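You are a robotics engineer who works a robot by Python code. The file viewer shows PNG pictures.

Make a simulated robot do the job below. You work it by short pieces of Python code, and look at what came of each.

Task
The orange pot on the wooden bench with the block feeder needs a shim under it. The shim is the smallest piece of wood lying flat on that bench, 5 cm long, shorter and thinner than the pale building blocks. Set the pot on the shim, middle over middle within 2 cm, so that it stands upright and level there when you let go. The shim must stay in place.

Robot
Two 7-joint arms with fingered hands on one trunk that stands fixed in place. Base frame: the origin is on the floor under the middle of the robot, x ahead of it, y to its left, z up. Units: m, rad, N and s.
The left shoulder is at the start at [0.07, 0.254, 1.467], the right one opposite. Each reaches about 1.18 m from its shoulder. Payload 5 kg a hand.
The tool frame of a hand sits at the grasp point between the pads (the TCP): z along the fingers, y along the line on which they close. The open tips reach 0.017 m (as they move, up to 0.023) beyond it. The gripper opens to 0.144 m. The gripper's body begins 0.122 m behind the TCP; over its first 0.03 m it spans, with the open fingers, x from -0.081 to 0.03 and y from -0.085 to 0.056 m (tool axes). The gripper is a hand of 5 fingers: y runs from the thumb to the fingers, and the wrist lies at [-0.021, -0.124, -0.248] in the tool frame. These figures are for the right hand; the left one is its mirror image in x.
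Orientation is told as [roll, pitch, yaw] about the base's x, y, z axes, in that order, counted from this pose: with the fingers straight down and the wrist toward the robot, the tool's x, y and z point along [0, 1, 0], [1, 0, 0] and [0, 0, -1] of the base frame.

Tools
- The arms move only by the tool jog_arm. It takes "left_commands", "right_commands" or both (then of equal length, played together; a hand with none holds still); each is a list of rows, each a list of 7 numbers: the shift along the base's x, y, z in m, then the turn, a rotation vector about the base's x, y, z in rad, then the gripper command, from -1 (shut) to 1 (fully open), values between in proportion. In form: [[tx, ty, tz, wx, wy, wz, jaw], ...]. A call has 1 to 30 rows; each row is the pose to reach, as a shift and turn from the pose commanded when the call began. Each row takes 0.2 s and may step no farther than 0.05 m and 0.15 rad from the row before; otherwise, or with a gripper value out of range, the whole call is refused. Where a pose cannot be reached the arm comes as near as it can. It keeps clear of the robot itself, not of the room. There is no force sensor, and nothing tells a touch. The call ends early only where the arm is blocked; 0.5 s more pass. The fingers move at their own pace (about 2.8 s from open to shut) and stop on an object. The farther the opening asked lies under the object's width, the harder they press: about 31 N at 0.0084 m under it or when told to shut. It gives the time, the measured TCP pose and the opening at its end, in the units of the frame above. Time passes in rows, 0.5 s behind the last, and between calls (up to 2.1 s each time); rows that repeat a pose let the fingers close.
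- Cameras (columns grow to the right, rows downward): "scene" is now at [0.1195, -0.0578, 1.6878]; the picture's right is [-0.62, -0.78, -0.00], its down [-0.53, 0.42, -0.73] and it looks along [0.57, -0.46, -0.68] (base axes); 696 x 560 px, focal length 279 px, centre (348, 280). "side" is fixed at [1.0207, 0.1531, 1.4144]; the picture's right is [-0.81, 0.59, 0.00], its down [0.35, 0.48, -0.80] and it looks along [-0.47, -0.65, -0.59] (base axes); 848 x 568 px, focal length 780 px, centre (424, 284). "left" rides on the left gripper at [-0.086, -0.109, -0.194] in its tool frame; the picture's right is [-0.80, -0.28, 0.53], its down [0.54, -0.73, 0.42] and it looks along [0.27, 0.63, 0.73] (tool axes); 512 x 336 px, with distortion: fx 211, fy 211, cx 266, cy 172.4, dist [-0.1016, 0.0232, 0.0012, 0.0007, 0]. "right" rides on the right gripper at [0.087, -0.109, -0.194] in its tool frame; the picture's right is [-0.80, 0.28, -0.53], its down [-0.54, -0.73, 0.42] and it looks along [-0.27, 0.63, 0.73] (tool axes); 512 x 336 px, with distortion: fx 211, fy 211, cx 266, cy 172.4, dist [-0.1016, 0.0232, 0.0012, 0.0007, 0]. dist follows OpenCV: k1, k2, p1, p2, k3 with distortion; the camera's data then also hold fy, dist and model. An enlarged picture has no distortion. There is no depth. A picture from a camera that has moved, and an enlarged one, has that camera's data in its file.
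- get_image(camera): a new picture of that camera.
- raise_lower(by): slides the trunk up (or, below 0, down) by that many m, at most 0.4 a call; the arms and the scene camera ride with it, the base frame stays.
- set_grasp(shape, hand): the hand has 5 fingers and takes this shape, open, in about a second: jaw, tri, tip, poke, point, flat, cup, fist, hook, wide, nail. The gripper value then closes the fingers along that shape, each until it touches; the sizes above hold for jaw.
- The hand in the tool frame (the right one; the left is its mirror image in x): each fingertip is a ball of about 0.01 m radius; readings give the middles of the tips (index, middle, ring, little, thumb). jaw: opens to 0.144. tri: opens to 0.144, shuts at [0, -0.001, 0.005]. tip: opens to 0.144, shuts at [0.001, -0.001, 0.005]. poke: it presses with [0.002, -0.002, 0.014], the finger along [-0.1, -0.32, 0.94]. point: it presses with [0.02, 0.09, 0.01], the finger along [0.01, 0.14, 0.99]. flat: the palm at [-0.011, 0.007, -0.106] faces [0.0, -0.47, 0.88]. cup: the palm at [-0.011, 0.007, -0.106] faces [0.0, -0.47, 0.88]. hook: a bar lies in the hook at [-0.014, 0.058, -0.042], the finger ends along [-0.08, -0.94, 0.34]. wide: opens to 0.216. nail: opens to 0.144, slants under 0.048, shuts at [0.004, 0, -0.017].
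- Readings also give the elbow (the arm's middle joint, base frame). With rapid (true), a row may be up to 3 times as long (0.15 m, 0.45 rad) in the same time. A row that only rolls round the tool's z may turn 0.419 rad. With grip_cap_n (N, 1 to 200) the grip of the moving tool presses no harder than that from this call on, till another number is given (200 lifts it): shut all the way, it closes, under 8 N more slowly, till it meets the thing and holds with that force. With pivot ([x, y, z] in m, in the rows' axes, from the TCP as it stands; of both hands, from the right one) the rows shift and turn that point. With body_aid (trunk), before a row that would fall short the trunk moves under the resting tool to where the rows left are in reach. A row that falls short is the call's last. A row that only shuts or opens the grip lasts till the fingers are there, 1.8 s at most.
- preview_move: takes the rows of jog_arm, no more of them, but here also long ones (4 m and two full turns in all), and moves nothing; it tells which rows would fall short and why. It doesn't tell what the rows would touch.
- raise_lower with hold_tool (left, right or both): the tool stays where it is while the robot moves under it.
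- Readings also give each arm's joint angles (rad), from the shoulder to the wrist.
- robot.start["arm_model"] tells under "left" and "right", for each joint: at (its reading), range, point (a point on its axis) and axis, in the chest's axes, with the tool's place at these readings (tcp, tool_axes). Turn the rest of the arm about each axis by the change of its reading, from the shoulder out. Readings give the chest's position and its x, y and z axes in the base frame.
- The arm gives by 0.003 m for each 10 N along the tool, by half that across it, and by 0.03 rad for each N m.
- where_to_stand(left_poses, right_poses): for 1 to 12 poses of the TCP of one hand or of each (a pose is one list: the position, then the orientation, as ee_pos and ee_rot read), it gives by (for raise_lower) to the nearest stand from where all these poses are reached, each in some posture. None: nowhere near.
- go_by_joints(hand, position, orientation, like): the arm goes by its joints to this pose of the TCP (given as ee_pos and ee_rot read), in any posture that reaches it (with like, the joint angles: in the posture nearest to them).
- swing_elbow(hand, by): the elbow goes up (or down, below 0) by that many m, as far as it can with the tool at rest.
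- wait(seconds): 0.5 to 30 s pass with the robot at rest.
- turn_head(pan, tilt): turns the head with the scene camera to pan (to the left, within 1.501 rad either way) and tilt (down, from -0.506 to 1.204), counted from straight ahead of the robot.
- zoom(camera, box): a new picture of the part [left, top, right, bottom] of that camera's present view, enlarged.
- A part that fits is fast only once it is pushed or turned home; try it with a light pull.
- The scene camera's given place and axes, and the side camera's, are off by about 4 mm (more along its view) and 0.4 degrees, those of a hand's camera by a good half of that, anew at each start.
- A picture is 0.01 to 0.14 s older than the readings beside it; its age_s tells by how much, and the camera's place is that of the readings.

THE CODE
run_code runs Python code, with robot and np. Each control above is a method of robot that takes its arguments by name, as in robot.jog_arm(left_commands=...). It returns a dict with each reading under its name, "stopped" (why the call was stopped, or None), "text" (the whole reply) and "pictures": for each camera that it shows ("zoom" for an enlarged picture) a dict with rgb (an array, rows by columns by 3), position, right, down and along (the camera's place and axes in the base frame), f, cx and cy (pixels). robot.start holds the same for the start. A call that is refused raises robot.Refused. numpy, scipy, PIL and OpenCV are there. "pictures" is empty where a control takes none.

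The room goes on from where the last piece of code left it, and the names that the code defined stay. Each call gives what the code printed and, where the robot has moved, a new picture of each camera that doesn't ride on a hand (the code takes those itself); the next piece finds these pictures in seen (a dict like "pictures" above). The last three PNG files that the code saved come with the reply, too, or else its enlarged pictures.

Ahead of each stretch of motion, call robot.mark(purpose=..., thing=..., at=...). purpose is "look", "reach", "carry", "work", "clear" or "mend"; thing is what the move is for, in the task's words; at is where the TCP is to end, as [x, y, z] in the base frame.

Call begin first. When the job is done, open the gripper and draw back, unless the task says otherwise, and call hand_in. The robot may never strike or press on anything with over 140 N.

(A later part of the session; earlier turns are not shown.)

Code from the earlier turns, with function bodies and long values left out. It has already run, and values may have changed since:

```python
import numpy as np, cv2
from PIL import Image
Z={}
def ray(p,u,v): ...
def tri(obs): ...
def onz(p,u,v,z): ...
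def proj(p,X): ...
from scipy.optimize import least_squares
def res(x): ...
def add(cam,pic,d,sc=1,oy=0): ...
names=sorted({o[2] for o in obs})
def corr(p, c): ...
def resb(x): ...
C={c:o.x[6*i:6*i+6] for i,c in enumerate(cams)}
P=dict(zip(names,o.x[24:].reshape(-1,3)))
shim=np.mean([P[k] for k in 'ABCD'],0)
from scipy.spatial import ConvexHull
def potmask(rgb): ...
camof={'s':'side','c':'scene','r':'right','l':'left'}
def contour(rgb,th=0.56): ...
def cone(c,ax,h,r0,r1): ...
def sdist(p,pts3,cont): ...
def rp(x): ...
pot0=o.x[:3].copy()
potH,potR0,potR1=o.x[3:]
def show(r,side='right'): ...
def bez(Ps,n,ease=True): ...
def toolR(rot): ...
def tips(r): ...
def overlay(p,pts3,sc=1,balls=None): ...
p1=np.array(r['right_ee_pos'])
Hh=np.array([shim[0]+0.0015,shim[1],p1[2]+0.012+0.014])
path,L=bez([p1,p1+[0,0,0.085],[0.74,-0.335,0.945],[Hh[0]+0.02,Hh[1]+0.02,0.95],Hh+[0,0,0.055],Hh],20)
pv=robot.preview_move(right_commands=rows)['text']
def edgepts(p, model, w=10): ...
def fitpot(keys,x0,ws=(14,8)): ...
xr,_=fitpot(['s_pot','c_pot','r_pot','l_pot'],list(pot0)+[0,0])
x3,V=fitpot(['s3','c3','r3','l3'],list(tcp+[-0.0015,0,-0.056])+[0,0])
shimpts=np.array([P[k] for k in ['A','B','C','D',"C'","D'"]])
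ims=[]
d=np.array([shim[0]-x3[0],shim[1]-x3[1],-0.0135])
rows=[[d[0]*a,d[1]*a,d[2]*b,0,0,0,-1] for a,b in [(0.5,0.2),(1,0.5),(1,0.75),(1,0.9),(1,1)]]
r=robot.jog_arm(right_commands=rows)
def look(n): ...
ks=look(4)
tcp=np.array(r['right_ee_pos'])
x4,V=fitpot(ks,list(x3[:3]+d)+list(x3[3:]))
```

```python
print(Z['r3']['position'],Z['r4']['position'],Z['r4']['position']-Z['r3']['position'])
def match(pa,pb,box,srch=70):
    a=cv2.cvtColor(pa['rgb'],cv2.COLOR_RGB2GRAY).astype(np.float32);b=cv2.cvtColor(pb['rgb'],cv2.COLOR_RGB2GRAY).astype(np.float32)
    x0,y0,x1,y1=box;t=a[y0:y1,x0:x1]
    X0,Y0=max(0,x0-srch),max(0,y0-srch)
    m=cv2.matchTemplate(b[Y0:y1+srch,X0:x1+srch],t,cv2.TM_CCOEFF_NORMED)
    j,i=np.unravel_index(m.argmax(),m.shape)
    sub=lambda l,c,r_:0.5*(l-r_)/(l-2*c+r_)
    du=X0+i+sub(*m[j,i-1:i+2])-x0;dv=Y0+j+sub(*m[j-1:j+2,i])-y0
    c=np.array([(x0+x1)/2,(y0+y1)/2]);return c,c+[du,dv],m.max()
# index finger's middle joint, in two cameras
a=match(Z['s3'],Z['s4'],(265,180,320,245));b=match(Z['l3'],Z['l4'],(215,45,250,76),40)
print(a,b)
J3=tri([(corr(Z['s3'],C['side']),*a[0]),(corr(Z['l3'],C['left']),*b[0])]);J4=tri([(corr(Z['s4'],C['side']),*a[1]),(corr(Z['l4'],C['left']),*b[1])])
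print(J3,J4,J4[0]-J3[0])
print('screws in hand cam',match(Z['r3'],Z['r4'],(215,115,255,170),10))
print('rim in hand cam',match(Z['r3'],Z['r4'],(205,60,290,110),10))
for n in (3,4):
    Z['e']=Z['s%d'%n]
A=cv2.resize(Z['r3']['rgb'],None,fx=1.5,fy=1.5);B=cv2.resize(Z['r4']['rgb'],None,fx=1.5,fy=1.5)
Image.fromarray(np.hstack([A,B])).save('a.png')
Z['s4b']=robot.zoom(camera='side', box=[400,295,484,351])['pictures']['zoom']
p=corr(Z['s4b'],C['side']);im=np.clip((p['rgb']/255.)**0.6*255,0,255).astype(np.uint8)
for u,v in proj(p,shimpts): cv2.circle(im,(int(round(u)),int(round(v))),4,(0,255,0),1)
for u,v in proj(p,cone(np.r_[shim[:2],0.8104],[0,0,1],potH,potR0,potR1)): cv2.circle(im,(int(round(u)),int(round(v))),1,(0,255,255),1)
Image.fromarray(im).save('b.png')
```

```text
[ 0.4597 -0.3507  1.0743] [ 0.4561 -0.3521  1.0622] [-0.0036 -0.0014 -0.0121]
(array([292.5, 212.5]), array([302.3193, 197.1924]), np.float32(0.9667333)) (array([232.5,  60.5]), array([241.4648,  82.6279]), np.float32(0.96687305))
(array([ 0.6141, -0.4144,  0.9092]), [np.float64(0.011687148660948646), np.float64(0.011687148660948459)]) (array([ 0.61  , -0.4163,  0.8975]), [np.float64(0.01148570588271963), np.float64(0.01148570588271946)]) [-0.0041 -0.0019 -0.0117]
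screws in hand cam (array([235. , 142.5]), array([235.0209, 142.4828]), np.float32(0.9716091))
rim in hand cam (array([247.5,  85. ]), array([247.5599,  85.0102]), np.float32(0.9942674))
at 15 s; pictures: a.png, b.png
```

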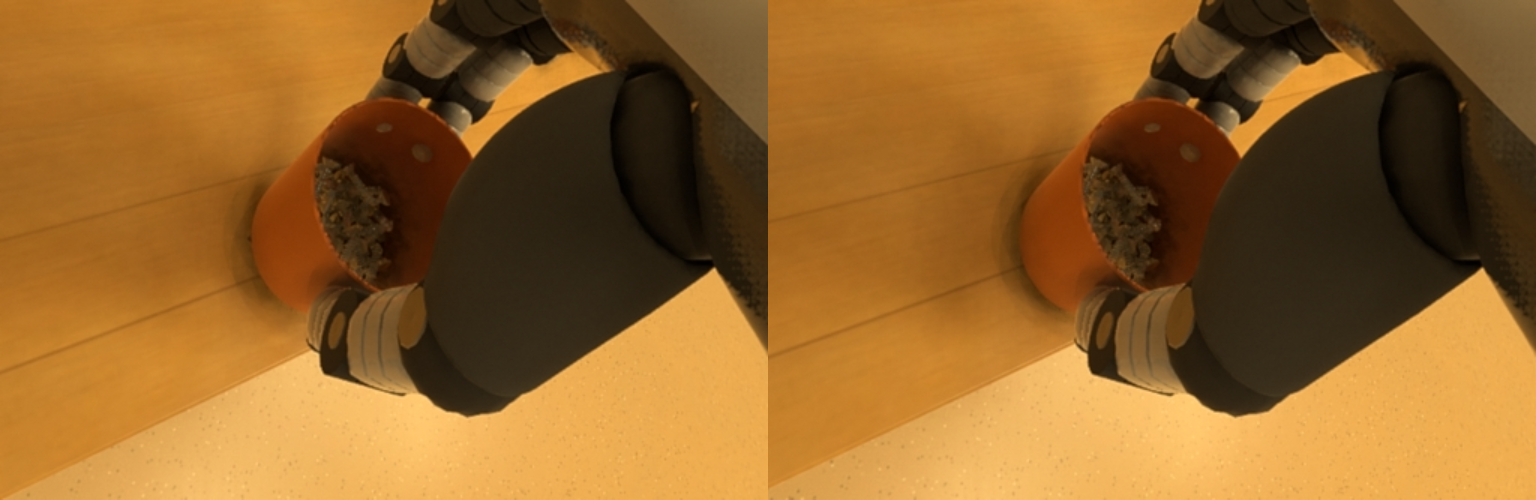

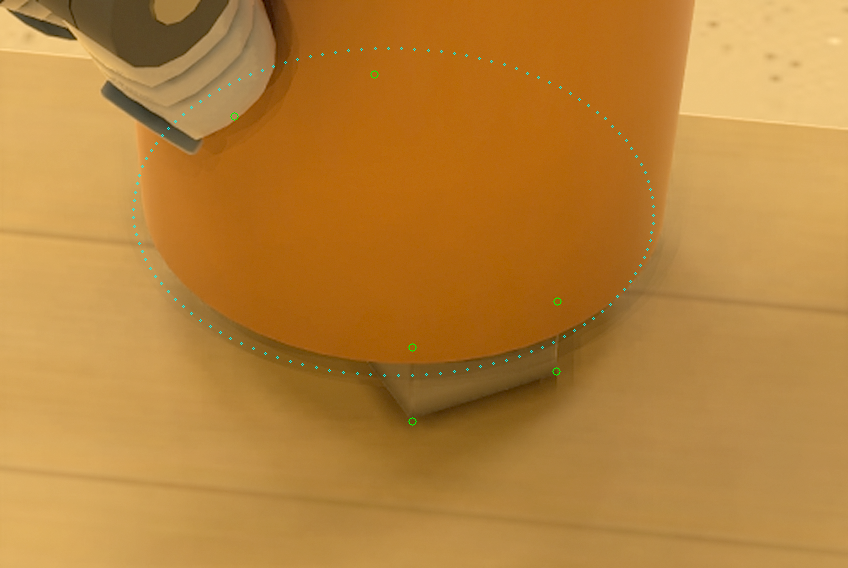

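```python
d=np.array([0.0016,0.0002,-0.002])
robot.mark(purpose='carry',thing='orange pot',at=(tcp+d).tolist())
rows=[[d[0]*a,d[1]*a,d[2]*b,0,0,0,-1] for a,b in [(1,0.3),(1,1)]]
r=robot.jog_arm(right_commands=rows);show(r)
ks=look(5);tcp=np.array(r['right_ee_pos'])
x5,V=fitpot(ks,list(x4[:3]+d)+list(x4[3:]));print('held',x5,'rel',x5[:3]-tcp,'shim',shim)
print('cam moved',Z['r5']['position']-Z['r4']['position'])
print('screws in hand cam',match(Z['r4'],Z['r5'],(215,115,255,170),10))
print('rim in hand cam',match(Z['r4'],Z['r5'],(205,60,290,110),10))
a=match(Z['s4'],Z['s5'],(275,165,330,230),20);b=match(Z['l4'],Z['l5'],(224,67,259,98),20)
J3=tri([(corr(Z['s4'],C['side']),*a[0]),(corr(Z['l4'],C['left']),*b[0])]);J4=tri([(corr(Z['s5'],C['side']),*a[1]),(corr(Z['l5'],C['left']),*b[1])])
print('finger moved',J4[0]-J3[0])
Z['s5b']=robot.zoom(camera='side', box=[400,295,484,351])['pictures']['zoom']
p=corr(Z['s5b'],C['side']);im=np.clip((p['rgb']/255.)**0.6*255,0,255).astype(np.uint8)
for u,v in proj(p,shimpts): cv2.circle(im,(int(round(u)),int(round(v))),4,(0,255,0),1)
for u,v in proj(p,cone(np.r_[shim[:2],0.8104],[0,0,1],potH,potR0,potR1)): cv2.circle(im,(int(round(u)),int(round(v))),1,(0,255,255),1)
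Image.fromarray(im).save('b.png')
```

```text
t 15.2
stopped None
right_ee_pos [0.5657, -0.4389, 0.8668]
right_ee_rot [0.002, 0.001, 0.001]
right_gripper_width 0.0611
right_fingertips [[0.0125, 0.0412, 0.0065], [-0.0118, 0.0395, 0.0049], [-0.0345, -0.0062, -0.0928], [-0.0519, -0.0085, -0.0992], [0.0005, -0.0438, 0.0033]]
right_elbow [0.0432, -0.6276, 1.1824]
right_joint angles [-0.209, 0.93, -0.208, 1.997, 0.471, -0.915, 0.592]
chest position [0.0046, -0.0038, 1.4669]
[('s5', 91), ('c5', 63), ('r5', 61), ('l5', 62)] rms mm 0.6506928879939465
held [ 0.5646 -0.4378  0.8103  0.0068 -0.0079] rel [-0.0011  0.0011 -0.0565] shim [ 0.5652 -0.439   0.8104]
cam moved [ 0.0003 -0.001  -0.0022]
screws in hand cam (array([235. , 142.5]), array([234.612 , 142.4695]), np.float32(0.9293311))
rim in hand cam (array([247.5,  85. ]), array([247.6864,  85.1035]), np.float32(0.9966347))
finger moved [ 0.0012  0.0004 -0.0011]
at 15 s; pictures: scene, side, b.png
```

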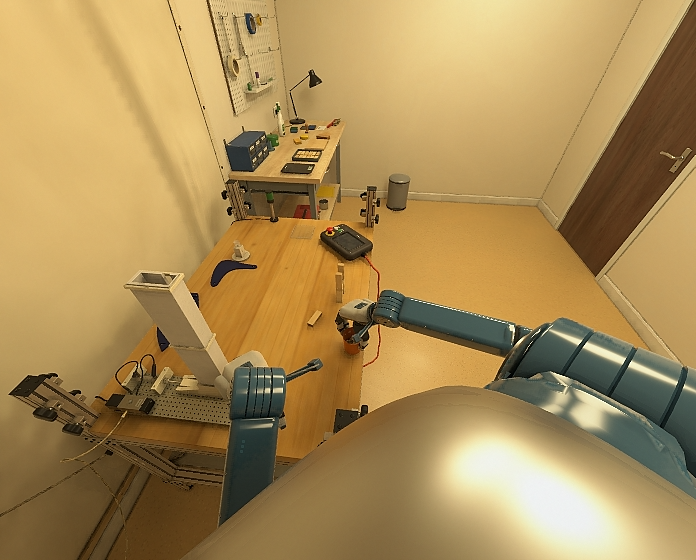

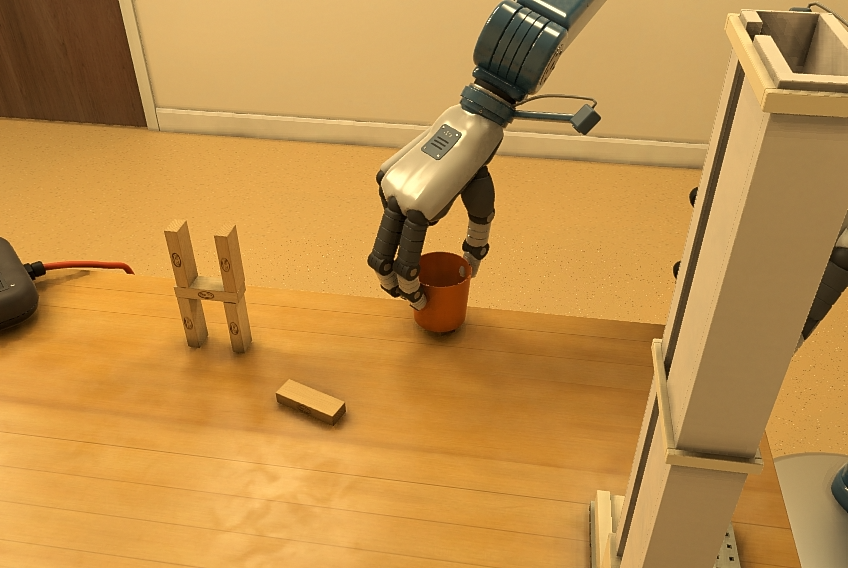

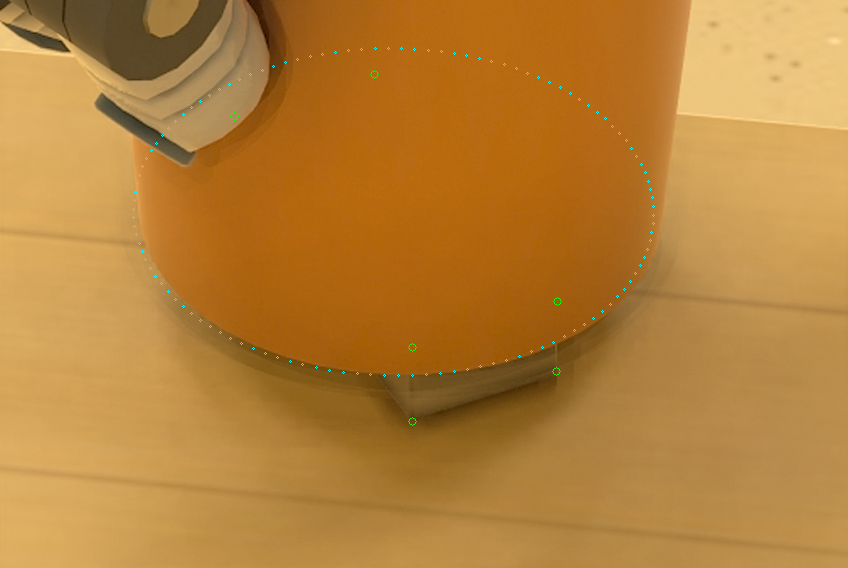

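```python
robot.mark(purpose='clear',thing='orange pot',at=tcp.tolist())
rows=[[0,0,0,0,0,0,j] for j in (-0.05,0.08,0.25,0.45)]
r=robot.jog_arm(right_commands=rows);show(r)
ks=look(6);tcp=np.array(r['right_ee_pos'])
x6,V=fitpot(ks,x5);print('free',x6,'shim',shim)
Image.fromarray(Z['s6']['rgb']).save('a.png')
Image.fromarray(Z['r6']['rgb']).resize((1024,666),Image.LANCZOS).save('b.png')
print(tips(r))
```

```text
t 17.7
stopped None
right_ee_pos [0.5653, -0.4388, 0.8656]
right_ee_rot [0.002, 0.001, 0.0]
right_gripper_width 0.1051
right_fingertips [[0.0124, 0.062, 0.0064], [-0.0121, 0.0622, 0.0058], [-0.0347, -0.0092, -0.0785], [-0.0513, -0.0122, -0.0866], [0.0009, -0.0623, 0.0053]]
right_elbow [0.0432, -0.6276, 1.1824]
right_joint angles [-0.211, 0.93, -0.208, 1.995, 0.468, -0.913, 0.593]
chest position [0.0049, -0.004, 1.4668]
[('s6', 109), ('c6', 65), ('r6', 68), ('l6', 77)] rms mm 0.5723662445554204
free [ 0.5647 -0.438   0.8103  0.0042 -0.0016] shim [ 0.5652 -0.439   0.8104]
[[ 0.6273 -0.4264  0.8592]
 [ 0.6275 -0.4509  0.8597]
 [ 0.5562 -0.4737  0.944 ]
 [ 0.5532 -0.4903  0.9521]
 [ 0.503  -0.4379  0.8604]]
at 18 s; pictures: scene, side, a.png, b.png
```

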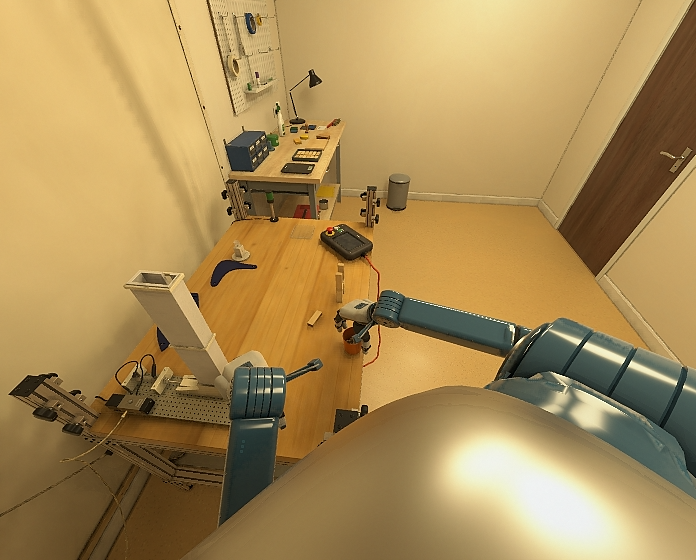

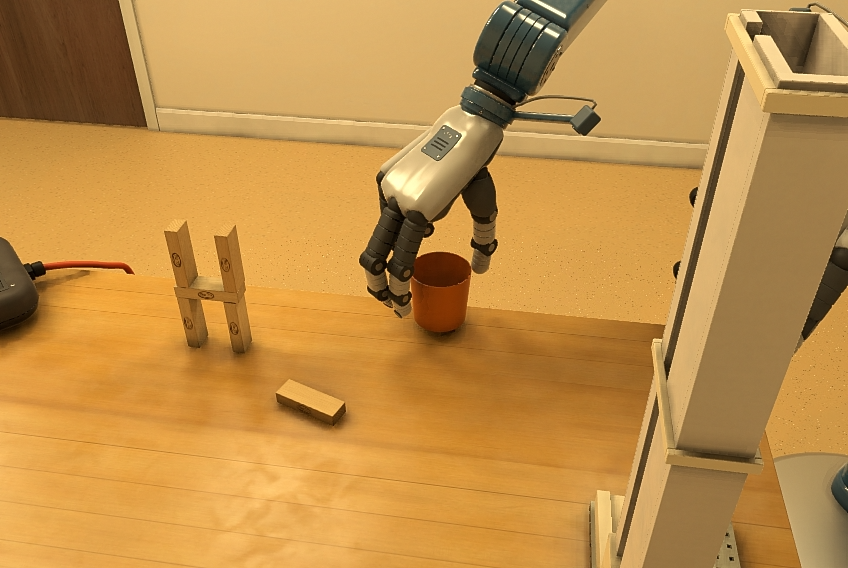

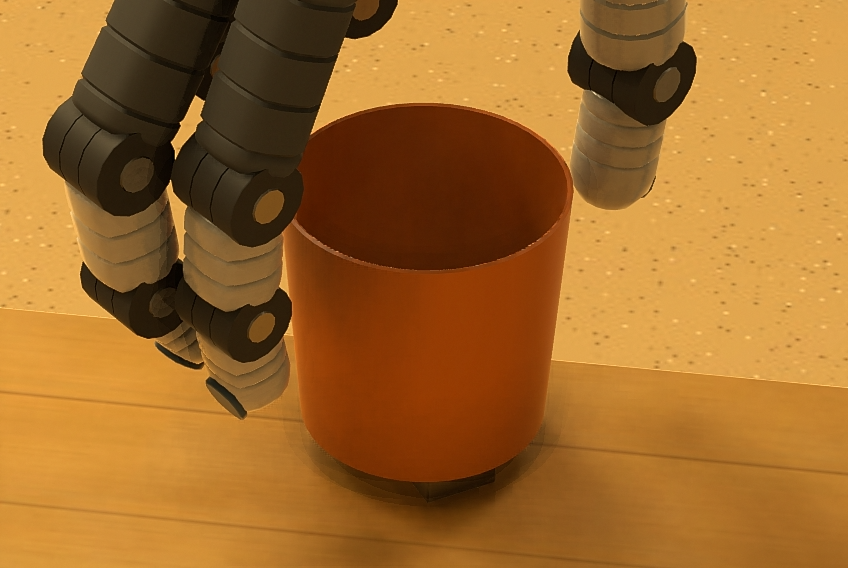

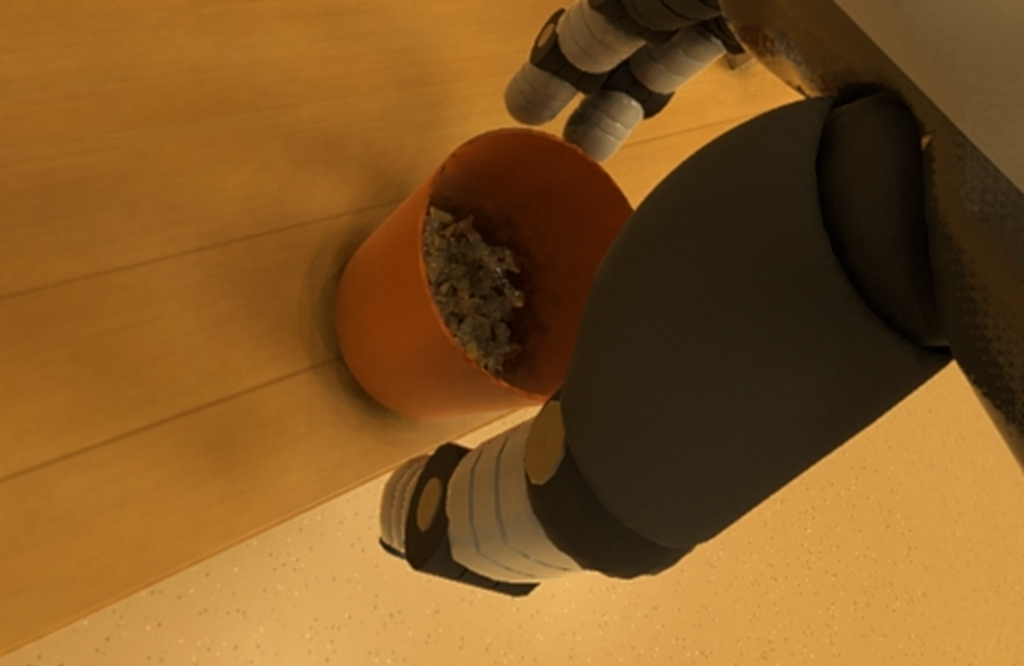

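```python
E=tcp+np.array([-0.05,-0.08,0.16])
path,L=bez([tcp,tcp+[0,0,0.11],tcp+[0,0,0.15],E],10)
jaw=np.interp(np.arange(10),[0,5],[0.6,1])
rows=[list(p-tcp)+[0,0,0,j] for p,j in zip(path,jaw)]
pv=robot.preview_move(right_commands=rows)['text'];print(pv,path)
if 'every row is in reach' in pv:
    robot.mark(purpose='clear',thing='orange pot',at=E.tolist())
    r=robot.jog_arm(right_commands=rows);show(r)
    ks=look(7)
    x7,V=fitpot(['s7','c7','l7'],x6);print('final',x7,'shim',shim,'offset mm',np.linalg.norm(x7[:2]-shim[:2])*1000,'tilt deg',np.degrees(np.hypot(*x7[3:])))
    Z['s7b']=robot.zoom(camera='side', box=[140,205,480,435])['pictures']['zoom']
    p=corr(Z['s7b'],C['side']);im=p['rgb'].copy()
    for u,v in proj(p,np.array([P[k] for k in names if k not in 'ABCD'])): cv2.circle(im,(int(round(u)),int(round(v))),3,(0,255,0),1)
    Image.fromarray(im).save('a.png')
    Image.fromarray(Z['s7']['rgb']).save('b.png')
    Image.fromarray(Z['c7']['rgb']).save('c.png')
```

```text
every row is in reach
right fingertips at the last pose, as now bent (base frame): [[0.578, -0.507, 1.018], [0.578, -0.531, 1.018], [0.506, -0.554, 1.103], [0.504, -0.571, 1.111], [0.453, -0.519, 1.019]] [[ 0.5653 -0.4388  0.8717]
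 [ 0.5653 -0.4388  0.8881]
 [ 0.5651 -0.4391  0.9123]
 [ 0.5642 -0.4405  0.9417]
 [ 0.5611 -0.4455  0.9731]
 [ 0.5526 -0.4591  1.0005]
 [ 0.5395 -0.4802  1.0159]
 [ 0.5271 -0.4999  1.0223]
 [ 0.5185 -0.5137  1.0249]
 [ 0.5153 -0.5188  1.0256]]
t 20.0
stopped None
right_ee_pos [0.5166, -0.5176, 1.0265]
right_ee_rot [0.005, -0.002, 0.001]
right_gripper_width 0.1397
right_fingertips [[0.0129, 0.0803, 0.0053], [-0.0121, 0.0824, 0.0063], [-0.0347, -0.0092, -0.0785], [-0.0513, -0.0122, -0.0866], [0.0001, -0.0824, 0.0031]]
right_elbow [-0.0188, -0.6819, 1.3004]
right_joint angles [-0.665, 1.136, 0.41, 2.217, 0.817, -0.962, 0.524]
chest position [0.0031, -0.0056, 1.4667]
[('s7', 129), ('c7', 117), ('l7', 89)] rms mm 0.39103246344389686
final [ 0.5648 -0.4381  0.8103  0.0017 -0.0008] shim [ 0.5652 -0.439   0.8104] offset mm 0.9761040944966157 tilt deg 0.10667575352892224
at 20 s; pictures: scene, side, a.png, b.png, c.png
```

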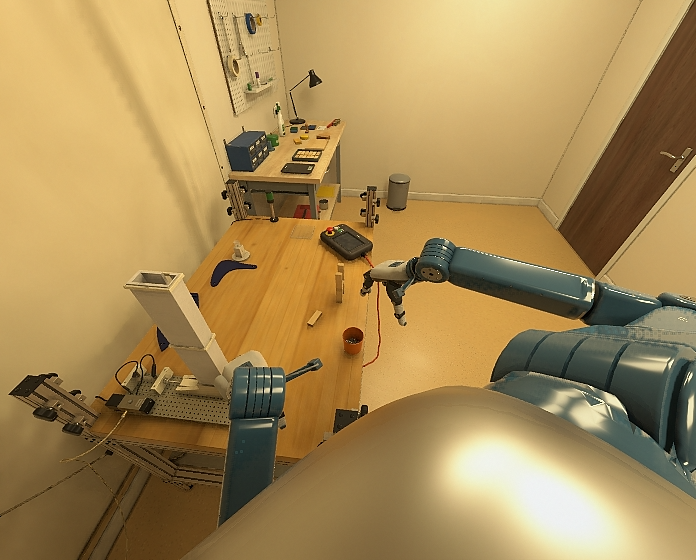

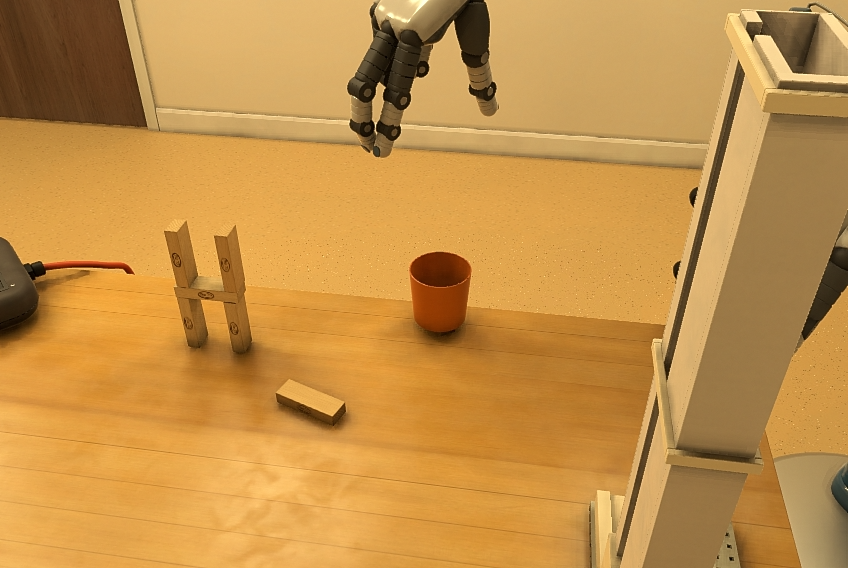

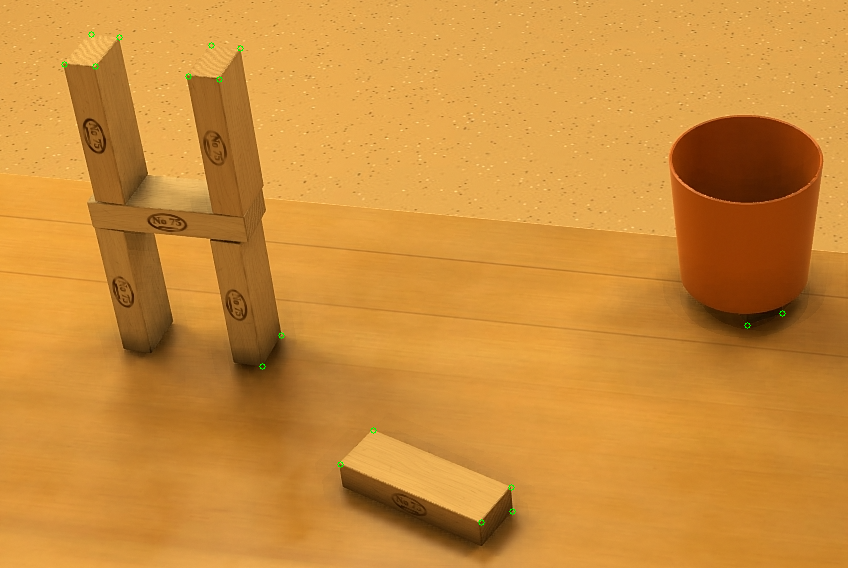

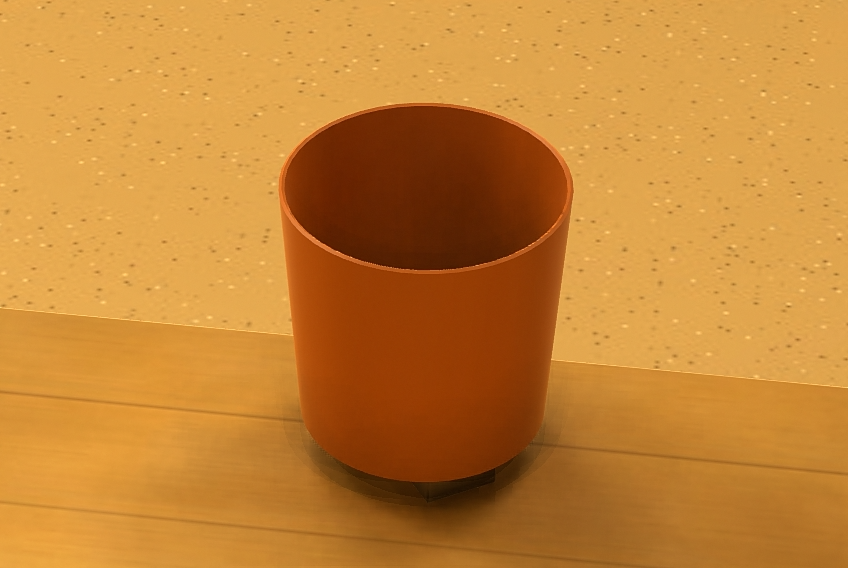

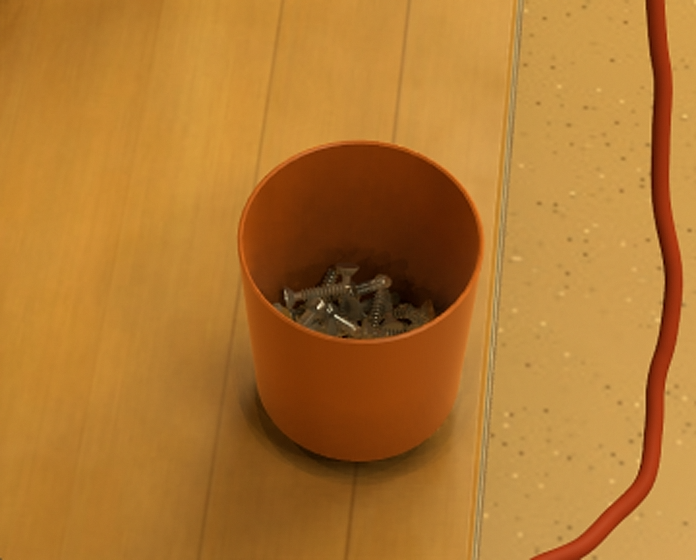

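Request:
hand_in()

```text
Handed in.
```

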